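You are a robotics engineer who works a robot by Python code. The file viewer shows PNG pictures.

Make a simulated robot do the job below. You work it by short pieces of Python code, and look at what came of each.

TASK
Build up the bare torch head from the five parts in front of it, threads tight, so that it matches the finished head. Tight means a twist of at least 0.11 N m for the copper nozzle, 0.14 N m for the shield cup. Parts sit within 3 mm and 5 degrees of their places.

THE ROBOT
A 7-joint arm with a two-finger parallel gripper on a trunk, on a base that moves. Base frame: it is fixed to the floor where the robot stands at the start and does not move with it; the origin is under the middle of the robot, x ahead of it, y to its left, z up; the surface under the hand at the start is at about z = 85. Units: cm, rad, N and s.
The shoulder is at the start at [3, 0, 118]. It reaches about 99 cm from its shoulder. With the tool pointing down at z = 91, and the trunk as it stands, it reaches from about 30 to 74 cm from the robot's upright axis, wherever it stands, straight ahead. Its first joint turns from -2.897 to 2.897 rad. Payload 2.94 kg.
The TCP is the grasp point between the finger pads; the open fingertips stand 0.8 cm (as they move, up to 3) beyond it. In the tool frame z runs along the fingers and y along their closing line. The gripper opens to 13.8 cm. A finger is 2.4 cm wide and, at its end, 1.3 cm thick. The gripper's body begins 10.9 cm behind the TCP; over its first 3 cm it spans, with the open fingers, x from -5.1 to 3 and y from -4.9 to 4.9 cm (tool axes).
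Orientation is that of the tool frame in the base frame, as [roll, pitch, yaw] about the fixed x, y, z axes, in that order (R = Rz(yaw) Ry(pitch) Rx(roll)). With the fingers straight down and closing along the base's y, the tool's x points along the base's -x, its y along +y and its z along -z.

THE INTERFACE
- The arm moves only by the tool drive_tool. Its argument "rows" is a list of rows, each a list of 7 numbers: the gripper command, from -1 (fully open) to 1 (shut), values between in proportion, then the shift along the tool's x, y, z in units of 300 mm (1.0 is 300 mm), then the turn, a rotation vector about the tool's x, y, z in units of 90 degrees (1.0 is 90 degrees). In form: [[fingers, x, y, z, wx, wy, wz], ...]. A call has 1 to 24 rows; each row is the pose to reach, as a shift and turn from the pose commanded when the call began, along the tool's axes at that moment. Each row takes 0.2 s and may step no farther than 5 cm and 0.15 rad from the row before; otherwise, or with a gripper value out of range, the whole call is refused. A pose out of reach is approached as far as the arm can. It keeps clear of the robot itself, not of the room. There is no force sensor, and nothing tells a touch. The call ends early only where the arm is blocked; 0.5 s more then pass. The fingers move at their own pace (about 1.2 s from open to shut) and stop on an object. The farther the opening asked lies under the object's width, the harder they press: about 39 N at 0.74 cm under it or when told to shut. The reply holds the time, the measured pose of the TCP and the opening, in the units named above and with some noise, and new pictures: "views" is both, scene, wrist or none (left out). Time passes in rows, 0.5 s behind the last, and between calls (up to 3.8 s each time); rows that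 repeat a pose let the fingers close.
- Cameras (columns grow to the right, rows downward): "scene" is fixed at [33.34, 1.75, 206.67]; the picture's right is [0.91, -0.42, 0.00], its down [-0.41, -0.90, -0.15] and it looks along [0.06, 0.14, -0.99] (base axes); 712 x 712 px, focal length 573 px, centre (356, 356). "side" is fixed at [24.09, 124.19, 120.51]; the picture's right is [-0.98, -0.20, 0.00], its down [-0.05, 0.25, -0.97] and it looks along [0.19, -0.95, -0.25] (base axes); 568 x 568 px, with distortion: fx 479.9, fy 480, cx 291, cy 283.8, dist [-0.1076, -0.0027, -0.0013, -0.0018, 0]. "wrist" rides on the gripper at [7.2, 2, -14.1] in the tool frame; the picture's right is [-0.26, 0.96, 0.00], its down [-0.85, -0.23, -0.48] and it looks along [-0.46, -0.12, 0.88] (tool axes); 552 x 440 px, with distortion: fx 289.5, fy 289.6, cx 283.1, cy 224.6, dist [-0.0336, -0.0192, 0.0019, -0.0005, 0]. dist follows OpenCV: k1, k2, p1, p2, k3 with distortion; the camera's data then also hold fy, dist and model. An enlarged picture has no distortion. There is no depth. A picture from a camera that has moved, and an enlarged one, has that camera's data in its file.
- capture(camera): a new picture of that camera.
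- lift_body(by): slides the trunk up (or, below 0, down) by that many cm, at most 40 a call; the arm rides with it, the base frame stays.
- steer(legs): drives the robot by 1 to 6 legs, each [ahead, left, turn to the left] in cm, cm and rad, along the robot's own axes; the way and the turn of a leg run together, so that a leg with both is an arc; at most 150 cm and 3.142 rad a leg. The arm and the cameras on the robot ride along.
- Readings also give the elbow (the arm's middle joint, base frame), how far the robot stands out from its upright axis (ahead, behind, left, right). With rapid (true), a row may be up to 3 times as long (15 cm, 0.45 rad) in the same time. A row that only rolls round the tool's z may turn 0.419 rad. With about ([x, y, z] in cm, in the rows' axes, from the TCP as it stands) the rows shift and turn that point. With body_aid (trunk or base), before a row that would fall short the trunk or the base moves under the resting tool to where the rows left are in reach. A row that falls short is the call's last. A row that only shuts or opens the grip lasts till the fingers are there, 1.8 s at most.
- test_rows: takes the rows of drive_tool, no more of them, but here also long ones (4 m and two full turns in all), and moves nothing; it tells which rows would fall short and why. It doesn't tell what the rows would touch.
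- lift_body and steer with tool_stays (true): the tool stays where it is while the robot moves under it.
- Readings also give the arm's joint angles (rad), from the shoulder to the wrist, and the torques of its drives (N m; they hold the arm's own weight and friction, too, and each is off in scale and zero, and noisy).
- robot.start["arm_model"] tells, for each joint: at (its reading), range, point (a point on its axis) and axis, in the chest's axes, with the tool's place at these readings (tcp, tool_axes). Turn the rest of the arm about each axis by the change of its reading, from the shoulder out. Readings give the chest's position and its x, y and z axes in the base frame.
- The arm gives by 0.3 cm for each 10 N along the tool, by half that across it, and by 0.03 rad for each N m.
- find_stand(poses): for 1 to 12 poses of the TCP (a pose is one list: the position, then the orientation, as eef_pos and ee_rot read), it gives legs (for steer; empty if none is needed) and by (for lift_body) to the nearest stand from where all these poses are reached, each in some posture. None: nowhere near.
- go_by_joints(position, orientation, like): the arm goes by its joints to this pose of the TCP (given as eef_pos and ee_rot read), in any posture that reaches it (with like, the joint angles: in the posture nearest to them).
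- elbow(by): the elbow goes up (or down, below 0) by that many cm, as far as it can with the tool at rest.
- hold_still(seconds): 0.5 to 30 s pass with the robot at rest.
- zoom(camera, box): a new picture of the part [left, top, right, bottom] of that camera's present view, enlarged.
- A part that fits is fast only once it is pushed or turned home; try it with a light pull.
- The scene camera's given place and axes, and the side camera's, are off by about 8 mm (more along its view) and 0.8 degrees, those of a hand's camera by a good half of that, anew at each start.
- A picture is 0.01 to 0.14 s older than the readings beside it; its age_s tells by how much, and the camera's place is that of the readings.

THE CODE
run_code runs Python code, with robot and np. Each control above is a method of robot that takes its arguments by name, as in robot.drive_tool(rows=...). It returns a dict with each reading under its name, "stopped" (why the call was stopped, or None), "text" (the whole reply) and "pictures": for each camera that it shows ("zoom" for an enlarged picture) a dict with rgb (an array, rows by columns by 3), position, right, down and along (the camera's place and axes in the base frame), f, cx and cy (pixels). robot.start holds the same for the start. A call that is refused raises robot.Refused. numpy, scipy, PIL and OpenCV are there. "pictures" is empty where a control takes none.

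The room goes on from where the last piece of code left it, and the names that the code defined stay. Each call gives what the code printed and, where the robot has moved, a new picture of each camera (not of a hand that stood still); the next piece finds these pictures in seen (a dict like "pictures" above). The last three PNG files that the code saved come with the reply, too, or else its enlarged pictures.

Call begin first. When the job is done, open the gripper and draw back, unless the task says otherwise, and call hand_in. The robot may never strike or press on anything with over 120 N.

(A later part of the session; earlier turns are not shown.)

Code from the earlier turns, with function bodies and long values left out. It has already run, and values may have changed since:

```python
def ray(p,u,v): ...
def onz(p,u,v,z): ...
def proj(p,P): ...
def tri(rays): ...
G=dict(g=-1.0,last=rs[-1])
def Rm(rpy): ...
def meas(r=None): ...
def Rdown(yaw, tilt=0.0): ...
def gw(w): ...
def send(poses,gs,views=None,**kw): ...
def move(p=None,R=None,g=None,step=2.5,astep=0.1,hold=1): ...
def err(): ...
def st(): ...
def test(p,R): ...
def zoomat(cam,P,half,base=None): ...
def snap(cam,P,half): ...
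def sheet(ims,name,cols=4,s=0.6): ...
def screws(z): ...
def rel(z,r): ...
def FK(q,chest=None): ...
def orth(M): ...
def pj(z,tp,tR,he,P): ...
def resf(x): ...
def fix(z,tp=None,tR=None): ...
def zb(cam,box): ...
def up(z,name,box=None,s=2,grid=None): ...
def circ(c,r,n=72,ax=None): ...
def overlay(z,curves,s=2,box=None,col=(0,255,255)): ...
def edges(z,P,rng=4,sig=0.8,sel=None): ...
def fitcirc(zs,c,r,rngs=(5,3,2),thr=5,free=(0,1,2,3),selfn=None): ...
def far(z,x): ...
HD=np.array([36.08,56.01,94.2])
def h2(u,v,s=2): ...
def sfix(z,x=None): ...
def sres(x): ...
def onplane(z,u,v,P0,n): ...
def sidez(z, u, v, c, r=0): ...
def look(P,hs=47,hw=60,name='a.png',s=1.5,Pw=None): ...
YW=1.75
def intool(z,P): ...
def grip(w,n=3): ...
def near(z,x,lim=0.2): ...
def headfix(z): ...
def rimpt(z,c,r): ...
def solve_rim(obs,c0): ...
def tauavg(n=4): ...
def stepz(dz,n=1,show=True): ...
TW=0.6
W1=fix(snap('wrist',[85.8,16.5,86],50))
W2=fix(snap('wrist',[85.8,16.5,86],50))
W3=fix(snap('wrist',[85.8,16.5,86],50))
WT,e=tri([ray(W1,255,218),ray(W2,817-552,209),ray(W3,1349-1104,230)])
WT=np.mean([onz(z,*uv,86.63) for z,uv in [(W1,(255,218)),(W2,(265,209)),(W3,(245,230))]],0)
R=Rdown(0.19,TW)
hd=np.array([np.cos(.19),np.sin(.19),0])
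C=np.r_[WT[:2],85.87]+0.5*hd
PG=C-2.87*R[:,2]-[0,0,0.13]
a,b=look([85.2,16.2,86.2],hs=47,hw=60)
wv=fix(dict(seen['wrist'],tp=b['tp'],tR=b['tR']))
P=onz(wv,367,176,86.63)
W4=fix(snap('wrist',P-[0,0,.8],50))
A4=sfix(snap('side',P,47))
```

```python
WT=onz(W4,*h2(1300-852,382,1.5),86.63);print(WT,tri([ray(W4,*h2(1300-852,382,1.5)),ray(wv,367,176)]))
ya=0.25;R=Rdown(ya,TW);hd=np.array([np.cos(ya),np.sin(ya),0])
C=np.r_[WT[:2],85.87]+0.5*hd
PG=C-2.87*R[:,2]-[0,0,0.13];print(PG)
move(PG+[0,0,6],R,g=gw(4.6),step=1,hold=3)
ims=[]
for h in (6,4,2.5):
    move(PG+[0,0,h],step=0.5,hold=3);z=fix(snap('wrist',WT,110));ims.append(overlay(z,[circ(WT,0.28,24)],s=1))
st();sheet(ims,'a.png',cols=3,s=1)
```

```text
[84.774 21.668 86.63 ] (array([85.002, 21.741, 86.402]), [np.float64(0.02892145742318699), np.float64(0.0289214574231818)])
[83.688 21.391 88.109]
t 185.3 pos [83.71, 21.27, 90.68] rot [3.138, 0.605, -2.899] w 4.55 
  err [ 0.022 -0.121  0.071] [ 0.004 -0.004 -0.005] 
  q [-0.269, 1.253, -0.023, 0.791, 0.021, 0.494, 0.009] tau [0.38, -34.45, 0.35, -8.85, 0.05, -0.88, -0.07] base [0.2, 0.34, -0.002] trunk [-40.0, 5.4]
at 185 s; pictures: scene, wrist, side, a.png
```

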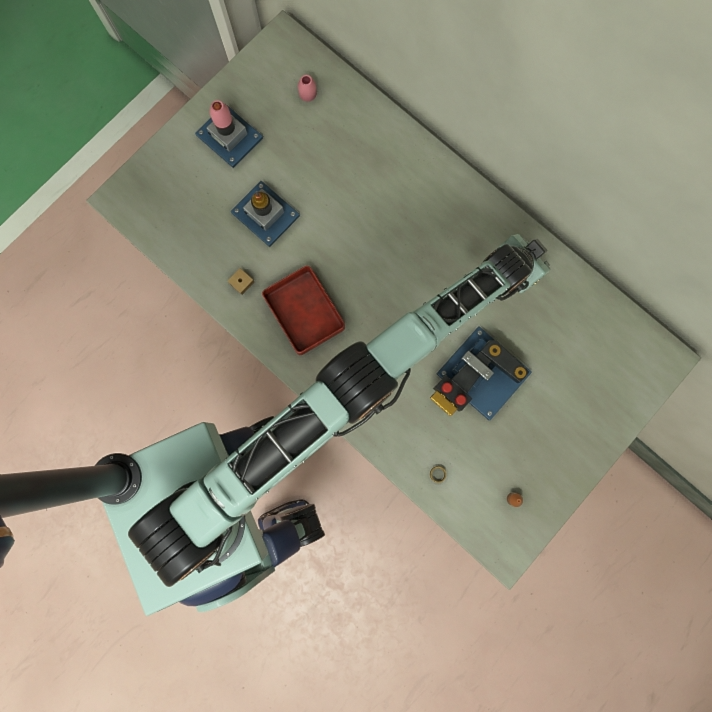

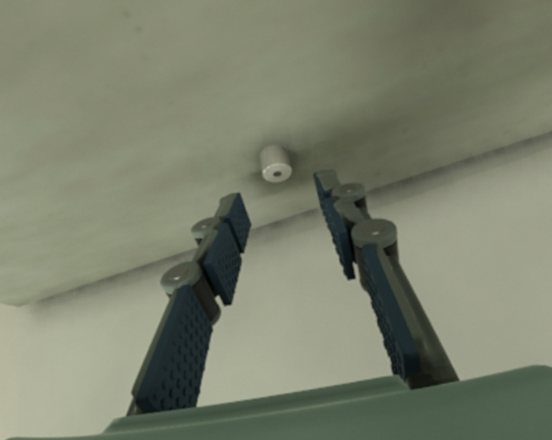

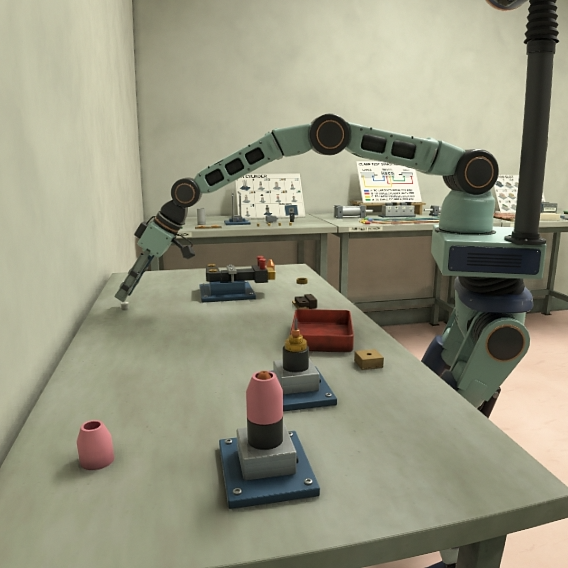

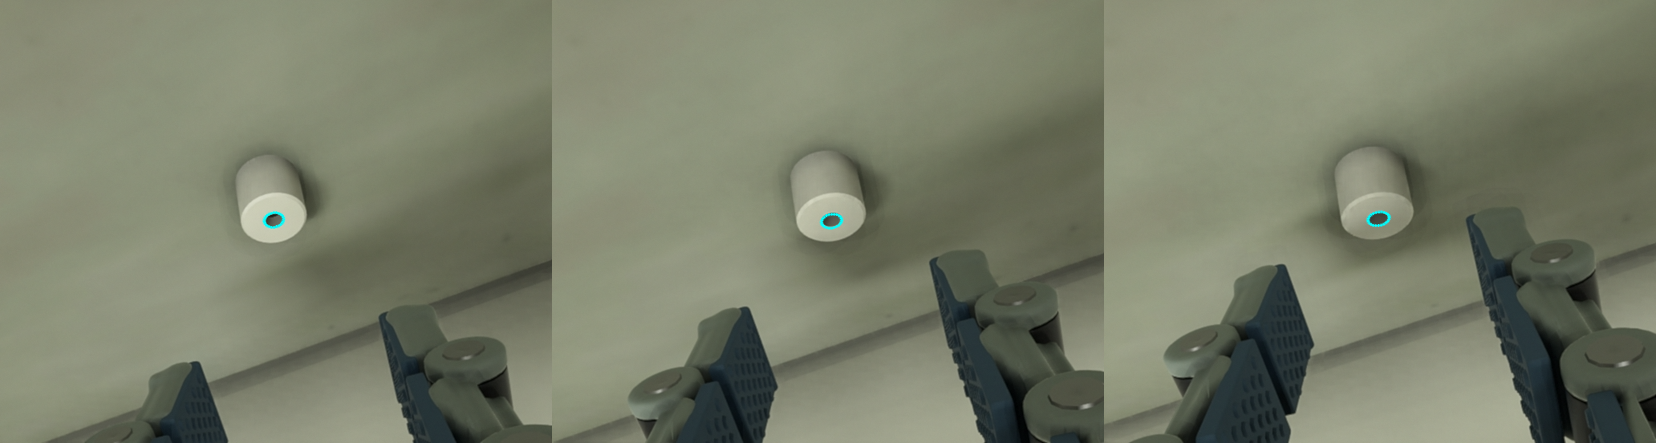

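```python
move(PG+[0,0.08,0.9],step=0.4,hold=2);print(tauavg())
stepz(-0.3,2)
a,b=look(WT-[0,0,.5],hs=47,hw=60)
h=fitcirc([b],WT,0.275,rngs=(10,4,2),free=(0,1))[0];print(h,intool(b,h[:3]))
o=fitcirc([b],h[:3]-[0,0,.07],0.95,rngs=(4,2),free=(0,1,3))[0];print(o)
```

```text
[  0.42  -35.065   0.61   -8.69    0.045  -0.853  -0.048]
cmd z 88.71 err [ 0.022 -0.001  0.121] fk err [-0.07   0.015  0.013] [ 0.004 -0.004 -0.005] tau [  0.257 -34.917   0.36   -8.733   0.087  -0.827  -0.04 ] w 4.55
cmd z 88.41 err [-0.108 -0.011  0.231] fk err [-0.087  0.013  0.055] [ 0.004 -0.004 -0.005] tau [  0.16  -34.983   0.497  -8.733   0.077  -0.853  -0.073] w 4.55
[84.782 21.735 86.63   0.275] [ 0.129 -0.03   2.354]
[84.786 21.734 86.56   0.961]
at 195 s; pictures: scene, wrist, side, a.png
```

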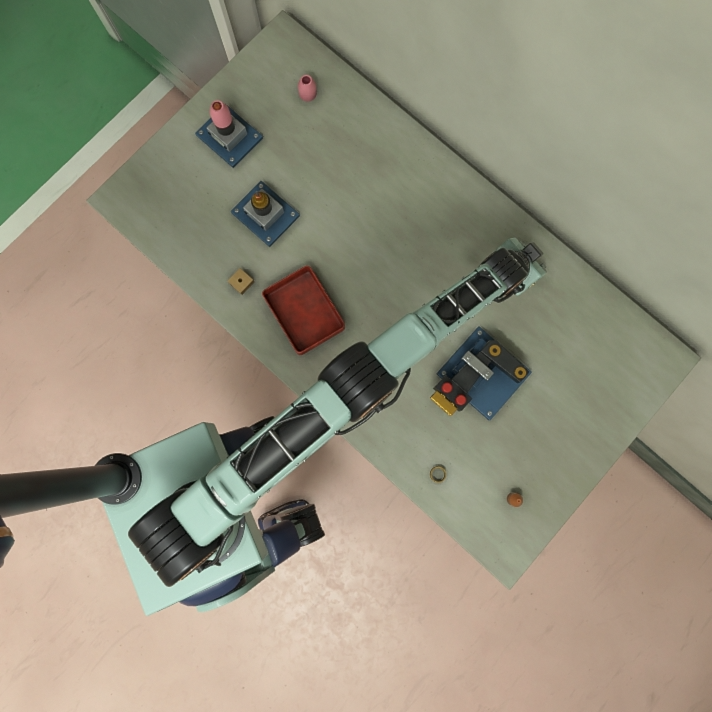

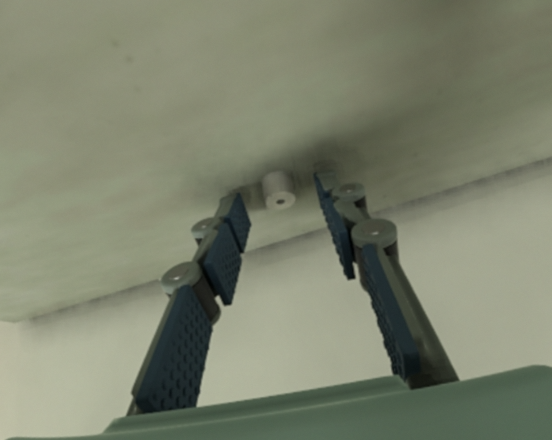

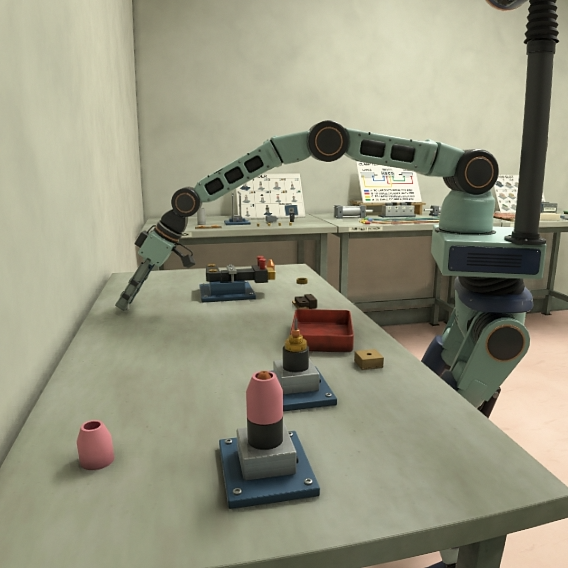

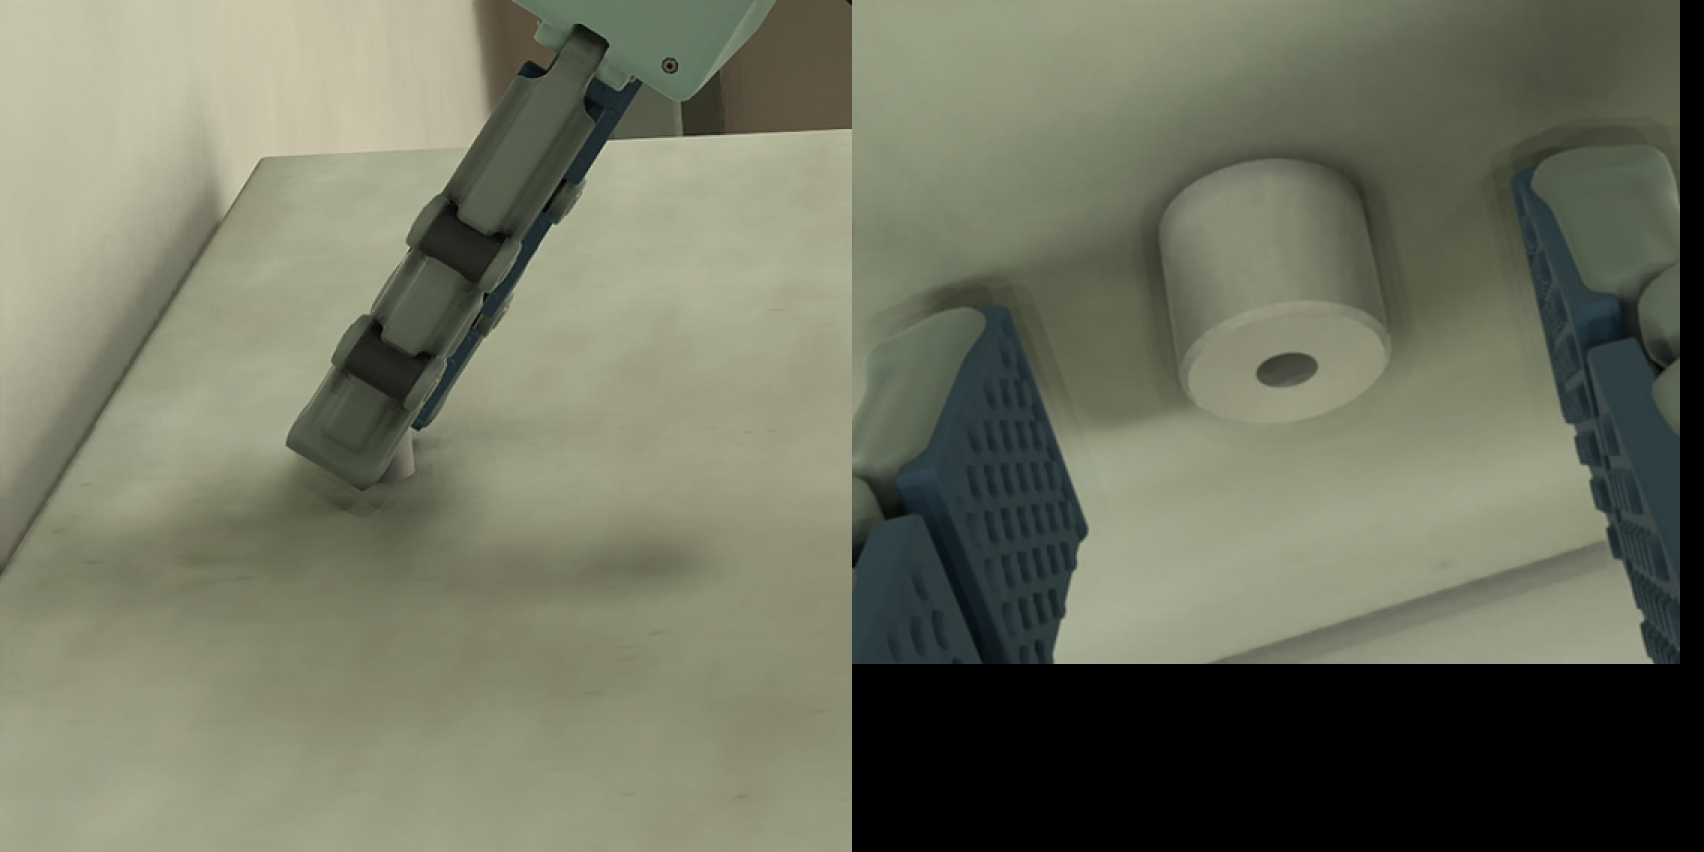

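```python
grip(3.0)
stepz(-0.15,2)
grip(2.2);grip(1.4,4);st()
a0,b0=look(WT-[0,0,.5],hs=47,hw=60)
move(G['p']+[0,0,3],step=0.5,hold=2);st()
a,b=look(WT+[0,0,2.5],hs=47,hw=60,name='b.png')
```

```text
cmd z 88.26 err [ 0.002 -0.071  0.121] fk err [-0.089  0.014 -0.002] [ 0.004 -0.004 -0.005] tau [  0.347 -35.17    0.373  -8.747   0.063  -0.863  -0.05 ] w 2.96
cmd z 88.11 err [-0.058 -0.121  0.171] fk err [-0.078  0.013  0.046] [ 0.004 -0.004 -0.005] tau [  0.287 -35.107   0.663  -8.687   0.057  -0.847  -0.043] w 2.96
t 202.6 pos [83.63, 21.35, 88.28] rot [3.138, 0.605, -2.899] w 1.87 
  err [-0.058 -0.121  0.171] [ 0.004 -0.004 -0.005] 
  q [-0.271, 1.3, -0.023, 0.77, 0.021, 0.468, 0.012] tau [0.28, -35.11, 0.37, -8.64, 0.07, -0.81, -0.08] base [0.2, 0.34, -0.002] trunk [-40.0, 5.4]
t 205.3 pos [83.56, 21.42, 91.23] rot [3.138, 0.605, -2.899] w 1.87 
  err [-0.128 -0.051  0.121] [ 0.004 -0.004 -0.005] 
  q [-0.271, 1.243, -0.023, 0.796, 0.019, 0.499, 0.012] tau [0.22, -34.15, 0.51, -8.93, 0.07, -0.88, -0.08] base [0.2, 0.34, -0.002] trunk [-40.0, 5.4]
at 206 s; pictures: scene, wrist, side, a.png, b.png
```

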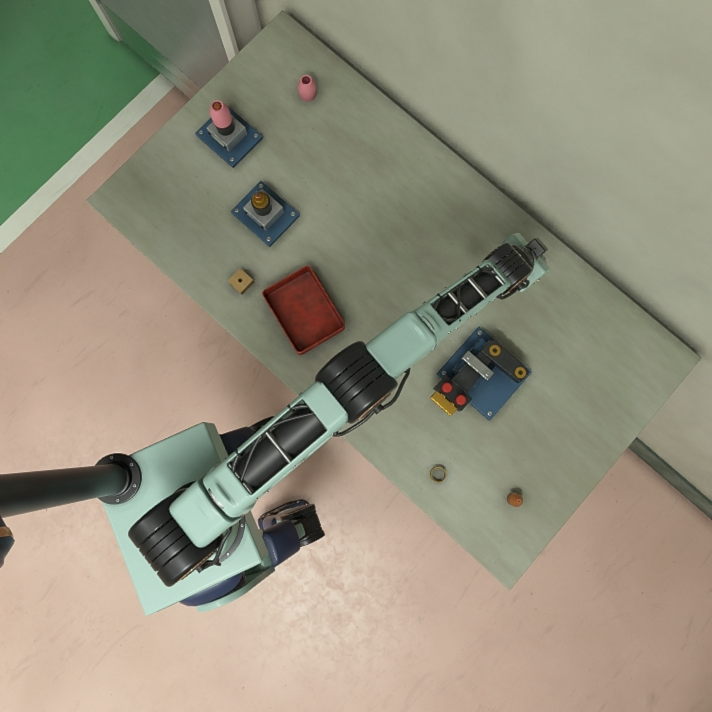

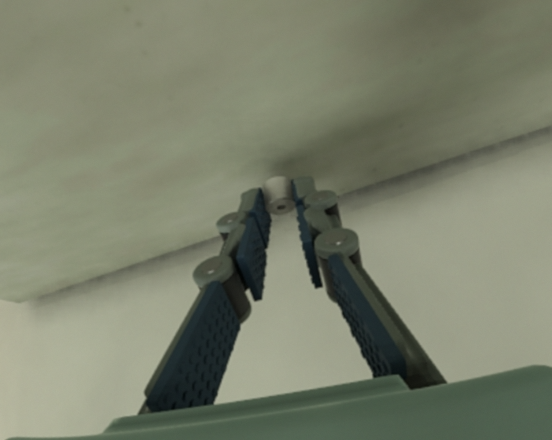

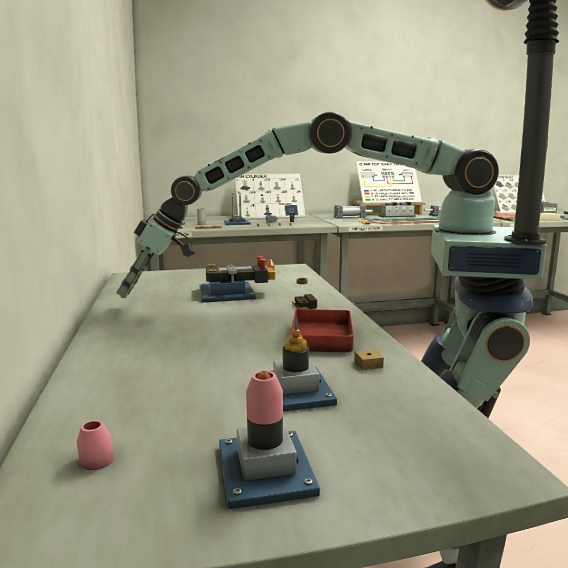

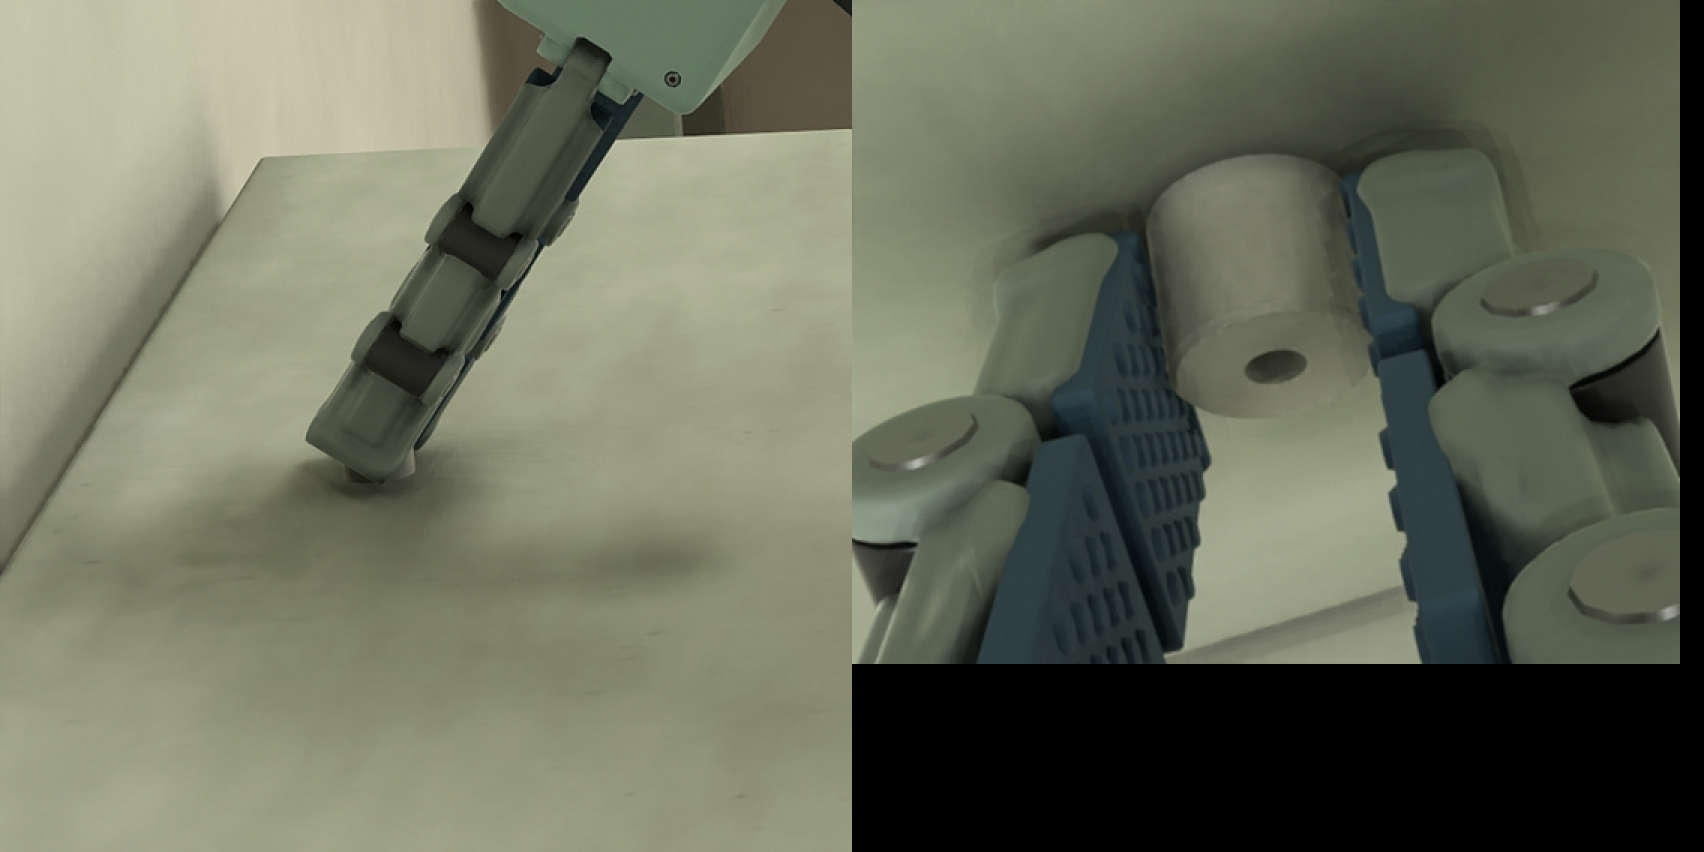

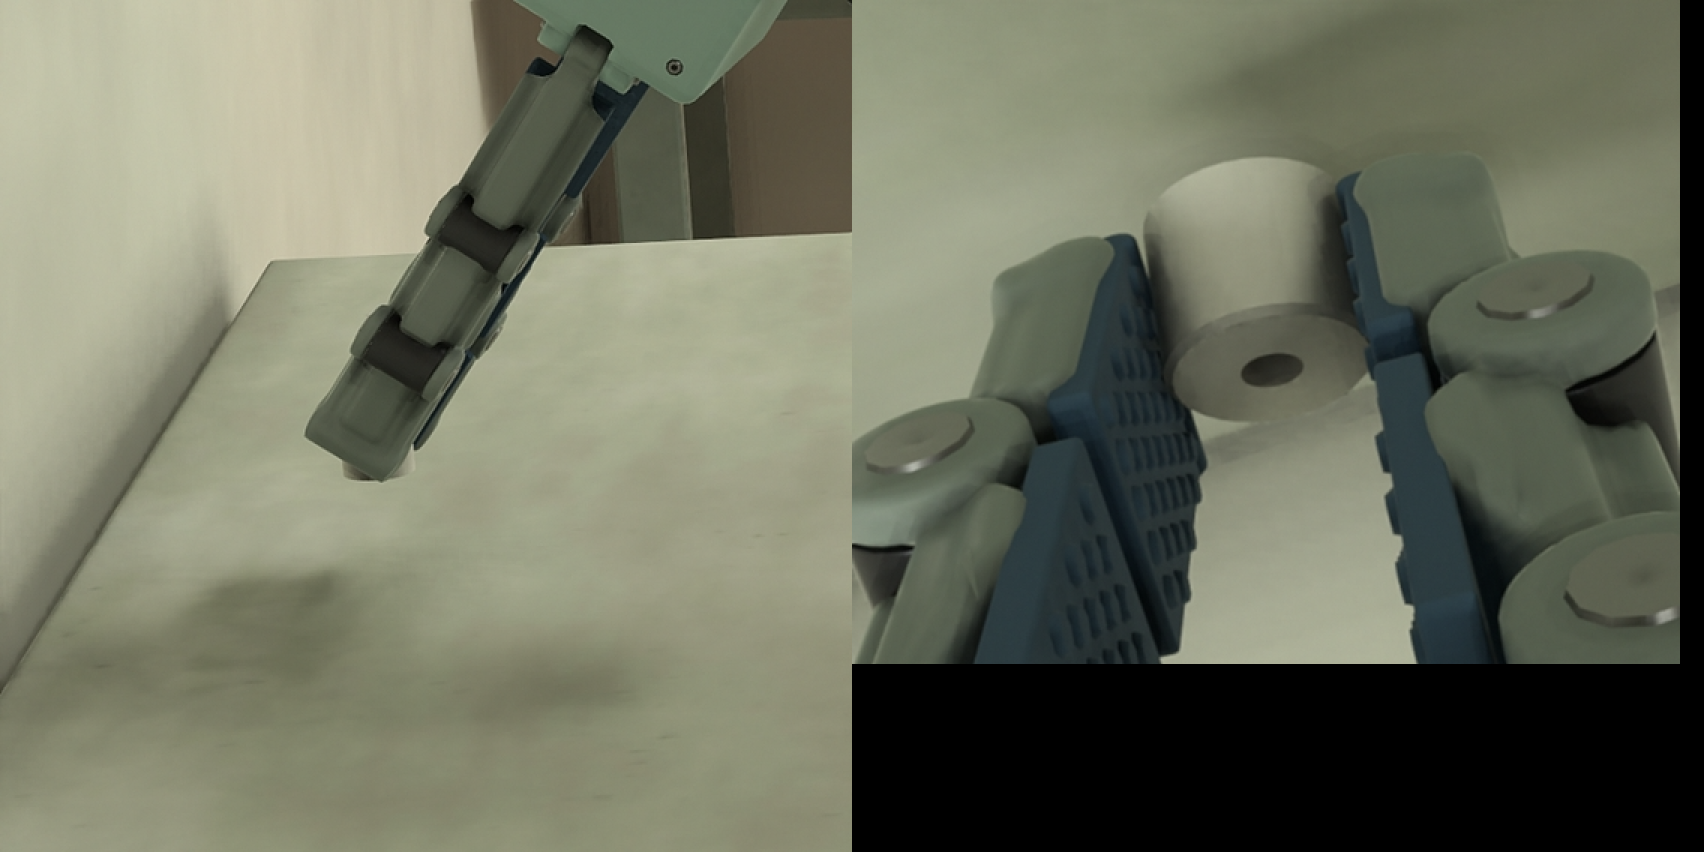

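```python
h=fitcirc([b0],onz(b0,*h2(1275-852,366,1.5),86.63),0.275,rngs=(4,2),free=(0,1))[0];WTt=intool(b0,h[:3]);WAt=b0['tR'].T@[0,0,1.];print(WTt,WAt)
move([78,22,104],step=2,hold=1)
print(test([38,58,108],Rdown(1.75,1.4)))
move([58,45,108],Rdown(0.9,TW),step=2,hold=1)
move([38,60,108],Rdown(1.75,TW),step=2,hold=1);st()
move([38,62,112],Rdown(1.75,1.35),step=2,hold=3);st()
a,b=look(G['p']+G['R']@WTt,hs=47,hw=60)
```

```text
[-0.114 -0.049  2.085] [-0.569  0.003 -0.822]
every row is in reach
t 215.2 pos [38.0, 59.96, 108.11] rot [-3.138, 0.604, -1.393] w 1.87 
  err [ 0.   -0.04  0.11] [ 0.004 -0.002 -0.003] 
  q [-0.473, 0.789, 0.661, 1.349, -0.009, 0.698, -0.866] tau [0.61, -26.63, 4.6, -7.44, 0.6, -0.53, -0.11] base [0.2, 0.34, -0.002] trunk [-40.0, 5.4]
t 217.4 pos [37.97, 62.04, 112.12] rot [-3.133, 1.349, -1.38] w 1.87 
  err [-0.03  0.04  0.12] [-0.001 -0.002  0.003] 
  q [0.051, 1.367, 1.375, 1.637, 0.089, 0.201, -1.51] tau [-0.03, -24.87, 9.26, -1.43, 0.39, -0.16, 0.0] base [0.2, 0.34, -0.002] trunk [-40.0, 5.4]
at 218 s; pictures: scene, wrist, side, a.png
```

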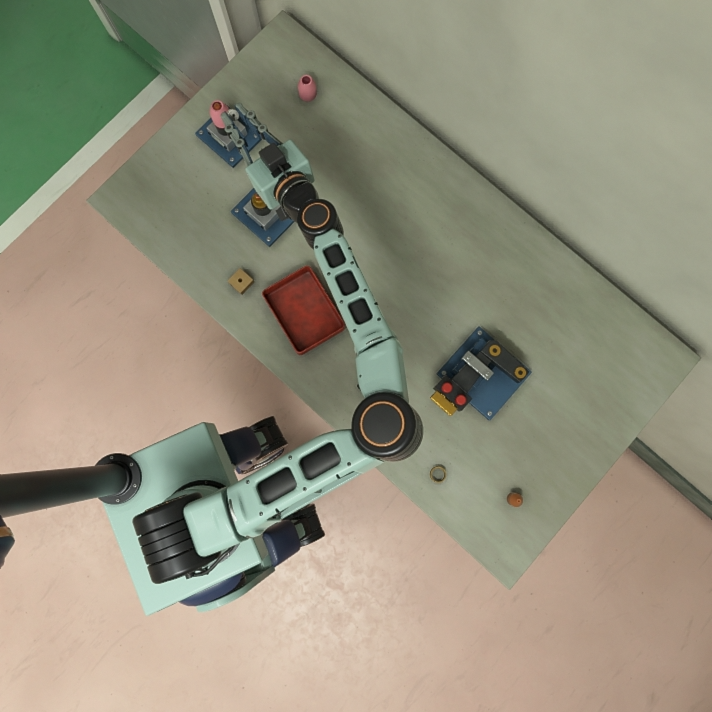

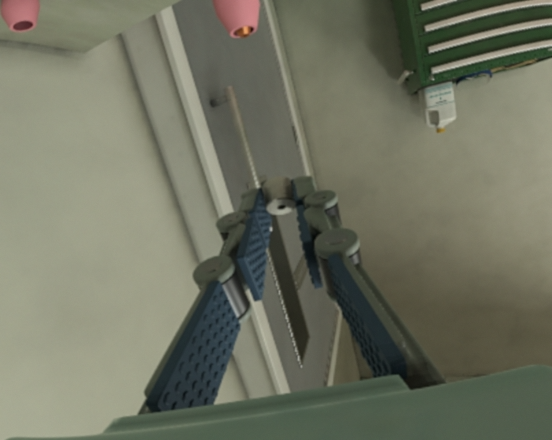

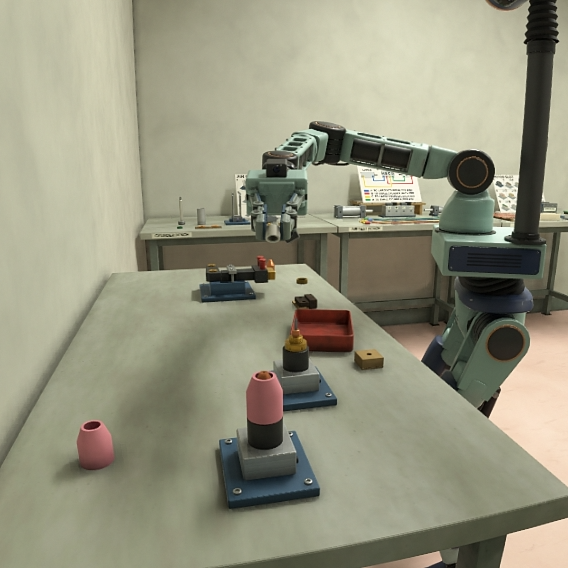

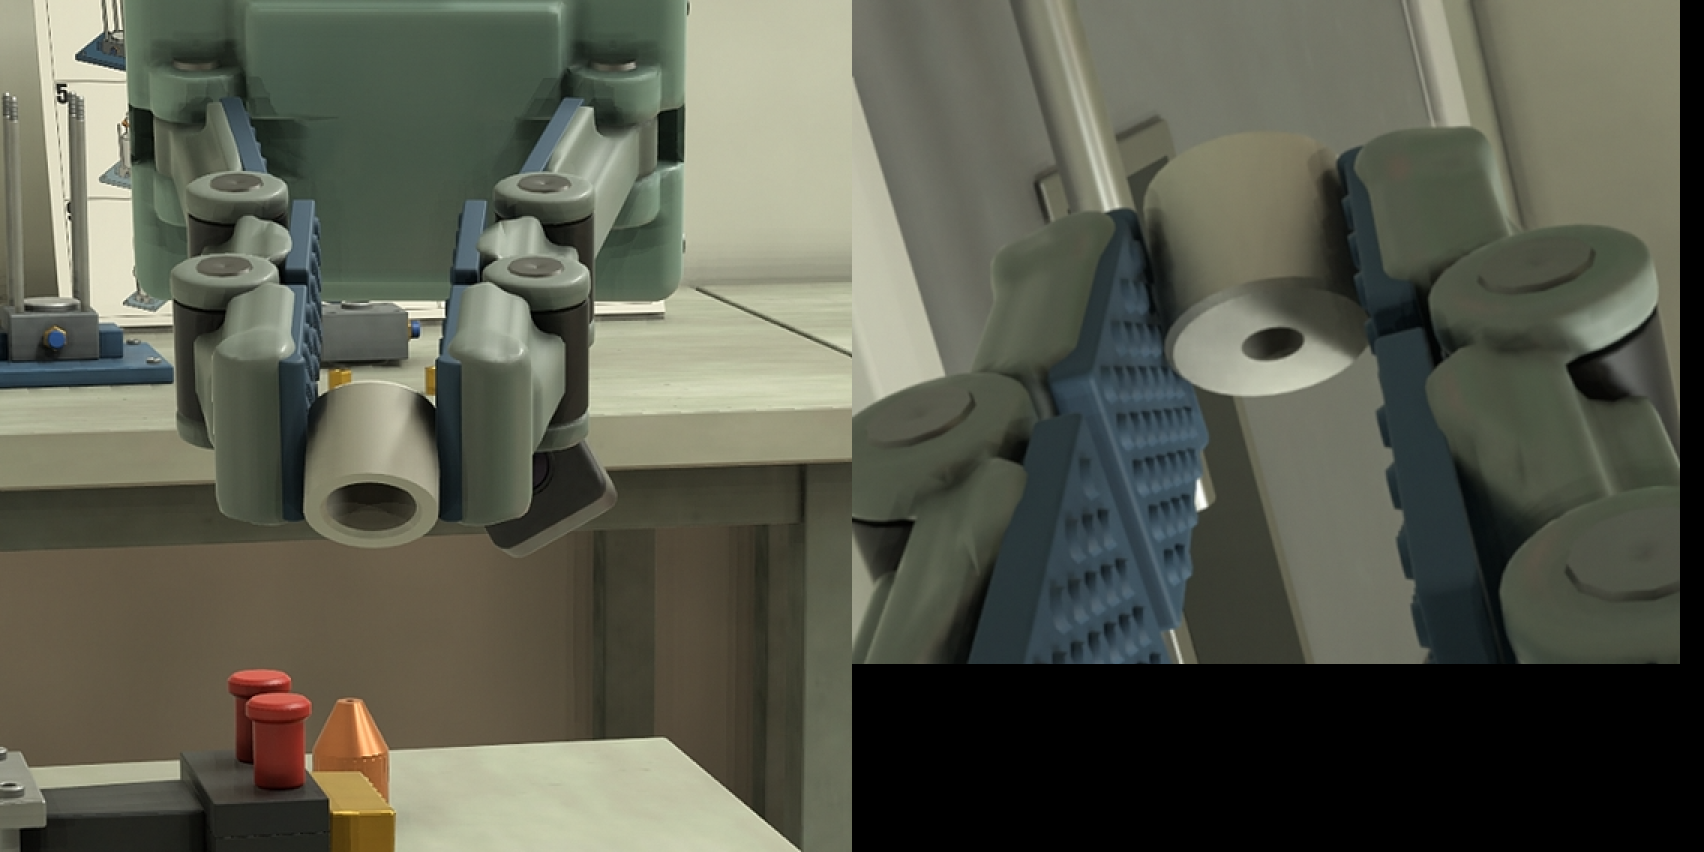

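```python
R=Rdown(YW,TW+0.004)
move([38,58,109],R,step=2,astep=0.08,hold=1)
BIAS=np.array([0,-0.05,0.14])
tgt=np.r_[HD[:2],102]-R@WTt-BIAS
move(tgt,step=1.5,hold=2)
move(tgt+[0,0,-2.5],step=0.5,hold=3);st()
a,b=look(np.r_[HD[:2],97],hs=47,hw=70)
```

```text
t 224.2 pos [36.34, 54.72, 101.12] rot [3.141, 0.606, -1.392] w 1.87 
  err [ 0.08  -0.074  0.109] [ 0.002  0.001 -0.   ] 
  q [-0.34, 0.794, 0.714, 1.625, 0.002, 0.487, -0.96] tau [0.21, -25.23, 4.9, -6.57, 0.45, -0.55, -0.05] base [0.2, 0.34, -0.002] trunk [-40.0, 5.4]
at 225 s; pictures: scene, wrist, side, a.png
```

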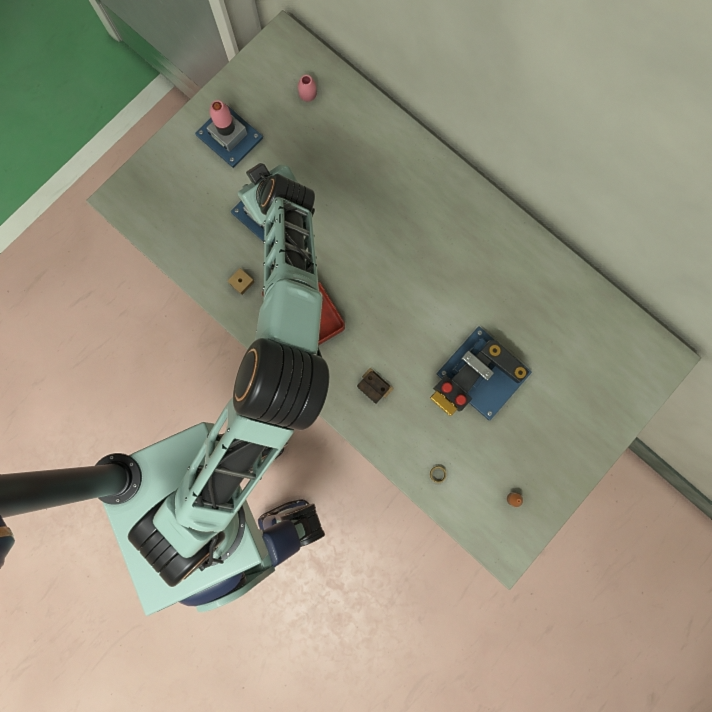

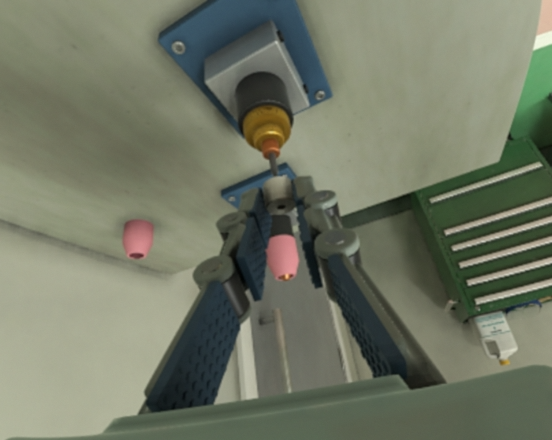

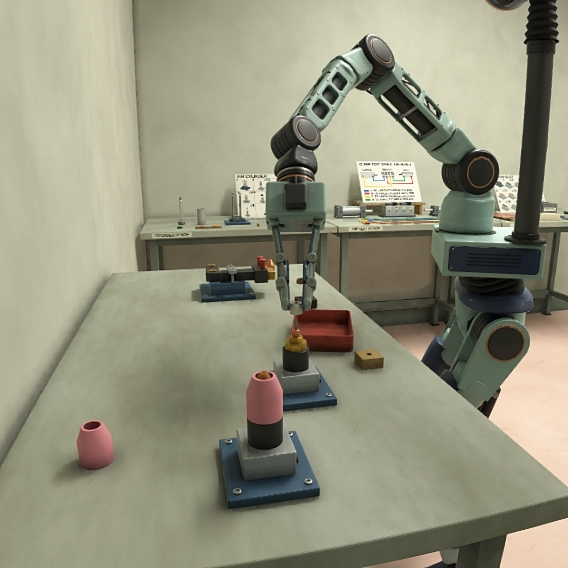

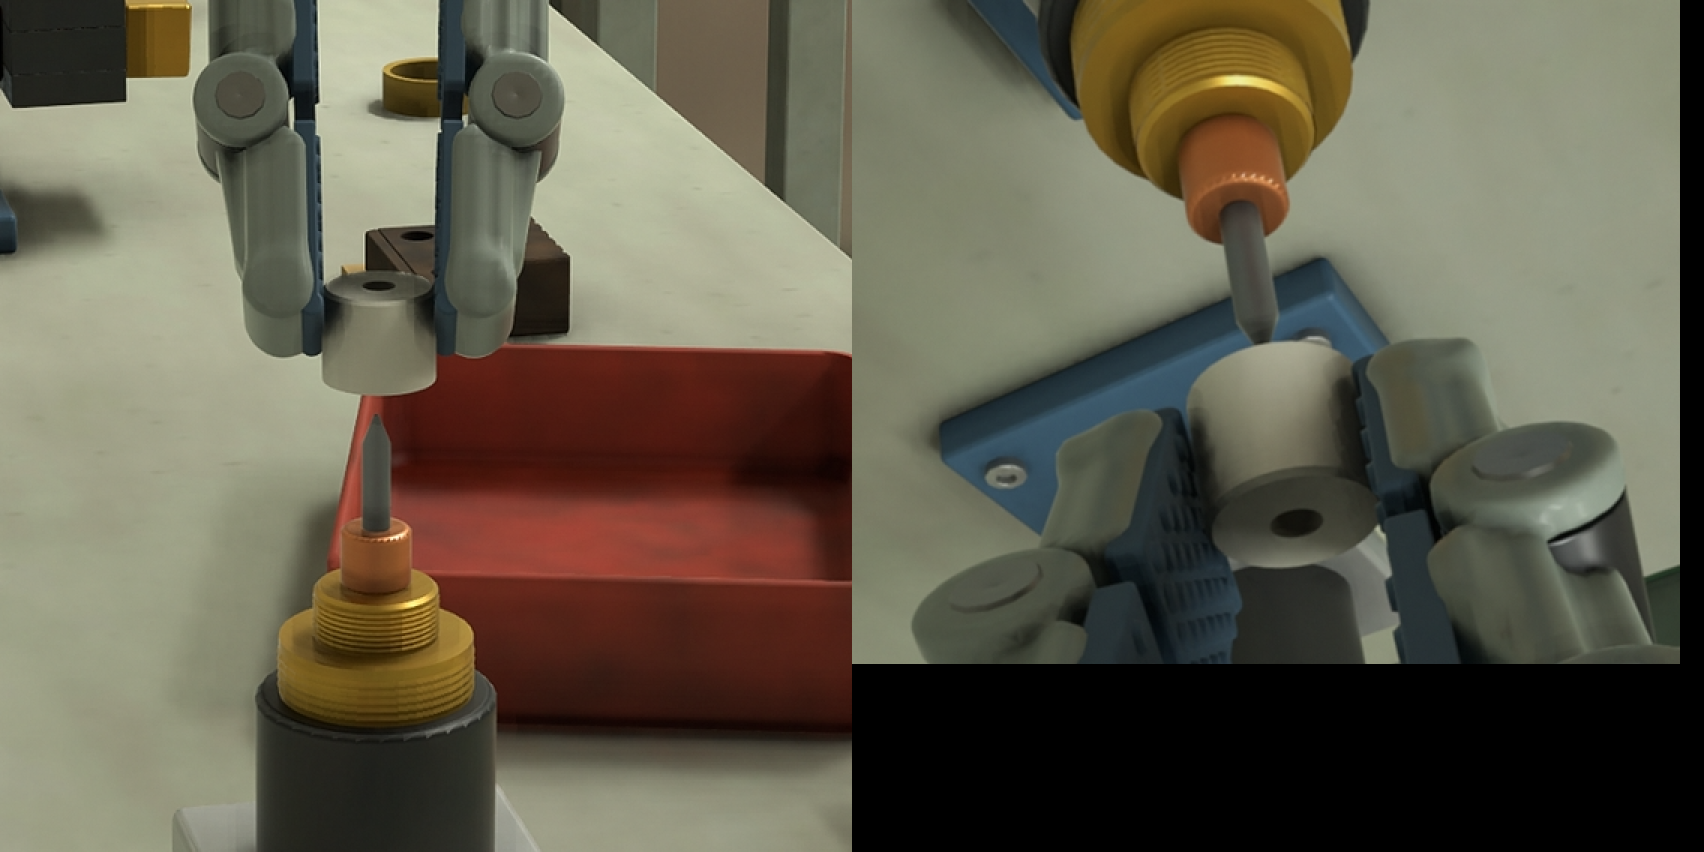

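```python
print('hole',solve_rim([(a,h2(379,286,1.5),0,0),(b,h2(1296-852,522,1.5),0,0)],[36,56,99.5]))
print('ring foot',solve_rim([(a,h2(379.5,395.5,1.5),0.94,0),(b,h2(1262-852,342,1.5),0.94,0)],[36,56,97.8]))
print('collar foot',solve_rim([(a,h2(376.5,594,1.5),0.6,0),(b,h2(1221-852,115,1.5),0.6,0)],[36,56,94.2]))
print('pin foot',solve_rim([(a,h2(376.5,533,1.5),0.24,0),(b,h2(1238-852,201,1.5),0.24,0)],[36,56,95.2]))
print(fitcirc([b],[HD[0],HD[1],94.2],0.6,rngs=(8,4,2),free=(0,1),selfn=near),fitcirc([b],[HD[0],HD[1],95.15],0.6,rngs=(8,4,2),free=(0,1),selfn=far))
print(fitcirc([b],[HD[0],HD[1],93.38],1.7,rngs=(8,4,2),free=(0,1),selfn=far))
print(fitcirc([b],onz(b,*h2(1296-852,522,1.5),99.5),0.275,rngs=(4,2),free=(0,1)))
```

```text
hole (array([36.123, 55.983, 99.46 ]), array([-3.812, -0.494,  2.286, -0.755]))
ring foot (array([36.127, 55.943, 97.847]), array([-4.481, -0.484,  2.839, -0.864]))
collar foot (array([36.127, 55.992, 94.259]), array([-3.524, -0.312,  2.408, -0.699]))
pin foot (array([36.116, 56.025, 95.222]), array([-3.101, -0.296,  2.063, -0.615]))
(array([36.188, 56.018, 94.2  ,  0.6  ]), np.float64(0.18501456632485622), 28) (array([36.174, 56.01 , 95.15 ,  0.6  ]), np.float64(0.16711555127040661), 26)
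(array([36.174, 55.806, 93.38 ,  1.7  ]), np.float64(0.6405643567547674), 23)
(array([36.161, 55.949, 99.5  ,  0.275]), np.float64(0.07976764117531443), 72)
at 225 s; pictures: none, as the robot has not moved
```

```python
move(G['p']+[0.03,0.03,-1.0],step=0.3,hold=2);print(G['p'],tauavg())
stepz(-0.35,4)
a,b=look(np.r_[HD[:2],96],hs=47,hw=60)
```

```text
[ 36.29   54.824 100.011] [  0.215 -25.148   4.85   -6.427   0.392  -0.532  -0.042]
cmd z 99.66 err [0.    0.046 0.189] fk err [-0.082  0.068  0.15 ] [ 0.002  0.001 -0.   ] tau [  0.183 -25.187   4.813  -6.387   0.407  -0.517  -0.053] w 1.87
cmd z 99.31 err [ 0.04  -0.134  0.269] fk err [-0.027  0.015  0.1  ] [ 0.002  0.001 -0.   ] tau [  0.    -25.177   5.02   -6.28    0.4    -0.55   -0.08 ] w 1.87
cmd z 98.96 err [ 0.13  -0.004  0.089] fk err [ 0.015 -0.039 -0.002] [ 0.002  0.001 -0.   ] tau [  0.327 -25.397   5.003  -6.32    0.35   -0.533  -0.07 ] w 1.87
cmd z 98.61 err [-0.08  -0.034  0.179] fk err [-0.154  0.044 -0.023] [ 0.002  0.001 -0.   ] tau [  0.373 -25.72    4.943  -6.17    0.38   -0.483  -0.063] w 1.87
at 240 s; pictures: scene, wrist, side, a.png
```

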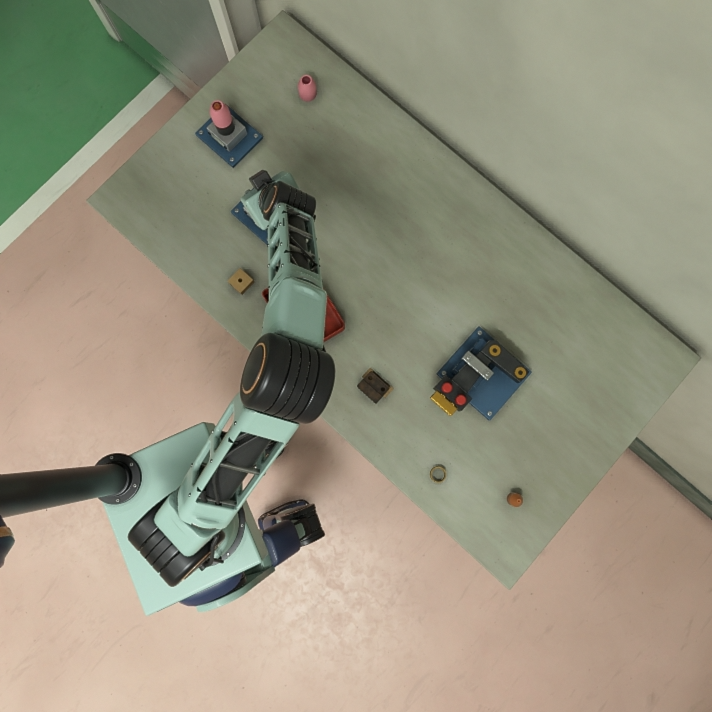

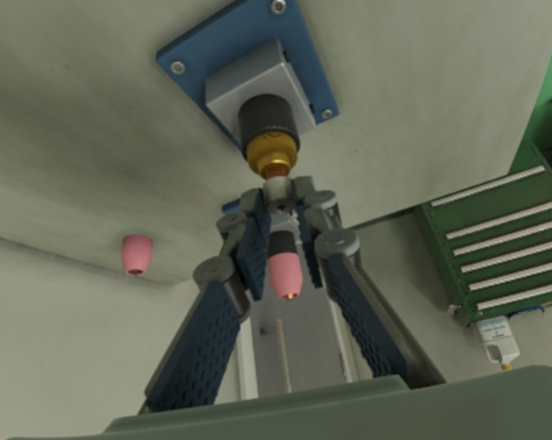

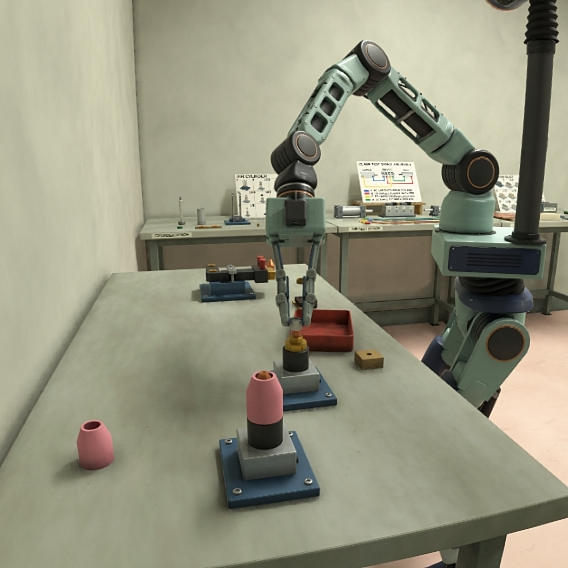

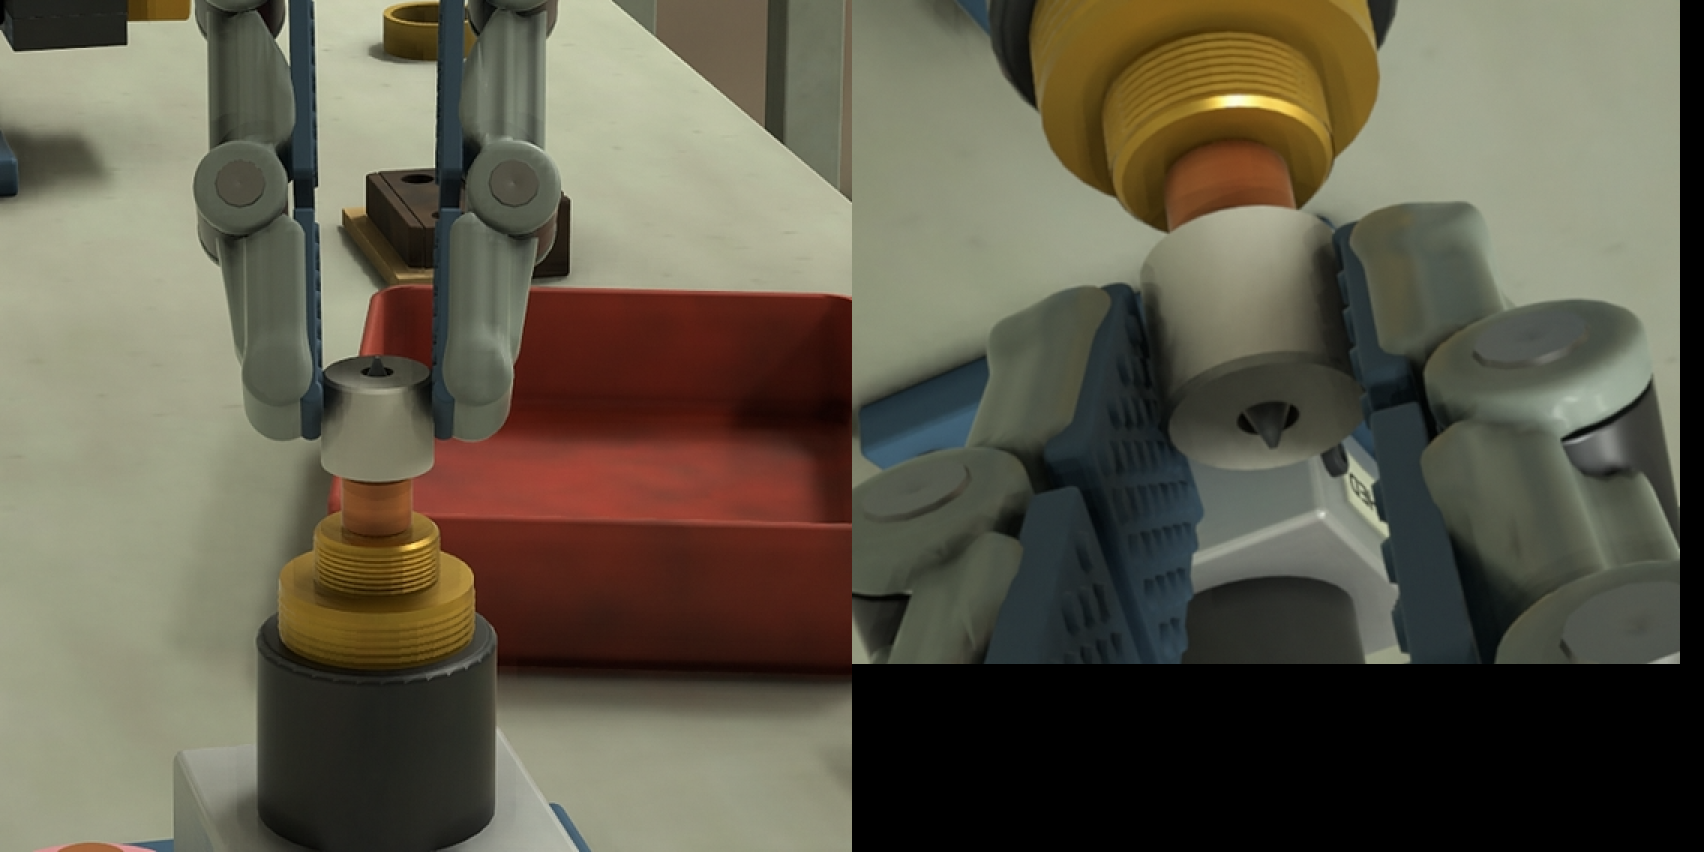

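```python
stepz(-0.25,4);stepz(-0.12,3)
a,b=look(np.r_[HD[:2],96],hs=47,hw=60)
```

```text
cmd z 98.36 err [-0.05  -0.054  0.199] fk err [-0.028  0.017  0.107] [ 0.002  0.001 -0.   ] tau [  0.297 -25.567   5.093  -6.397   0.39   -0.527  -0.047] w 1.87
cmd z 98.11 err [-0.06  -0.114  0.139] fk err [ 0.038 -0.053  0.062] [ 0.002  0.001 -0.   ] tau [  0.15  -25.443   5.03   -6.163   0.38   -0.527  -0.023] w 1.87
cmd z 97.86 err [-0.15  -0.084  0.169] fk err [ 0.051 -0.026  0.126] [ 0.002  0.001 -0.   ] tau [  0.3   -25.493   5.097  -6.157   0.377  -0.523  -0.037] w 1.87
cmd z 97.61 err [ 0.    -0.014 -0.021] fk err [-0.181  0.025  0.004] [ 0.002  0.001 -0.   ] tau [  0.197 -25.52    5.197  -6.09    0.387  -0.527  -0.03 ] w 1.87
cmd z 97.49 err [-0.11  -0.034  0.159] fk err [-0.13   0.002  0.005] [ 0.002  0.001 -0.   ] tau [  0.517 -25.53    4.91   -6.123   0.323  -0.52   -0.063] w 1.87
cmd z 97.37 err [-0.09  -0.044  0.089] fk err [-0.129  0.02   0.042] [ 0.002  0.001 -0.   ] tau [  0.213 -25.46    4.863  -6.087   0.353  -0.527  -0.067] w 1.87
cmd z 97.25 err [-0.09  -0.054  0.209] fk err [-0.051 -0.001  0.205] [0.004 0.001 0.003] tau [  0.337 -23.68    4.033  -5.07    0.257  -0.28   -0.047] w 1.87
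at 257 s; pictures: scene, wrist, side, a.png
```

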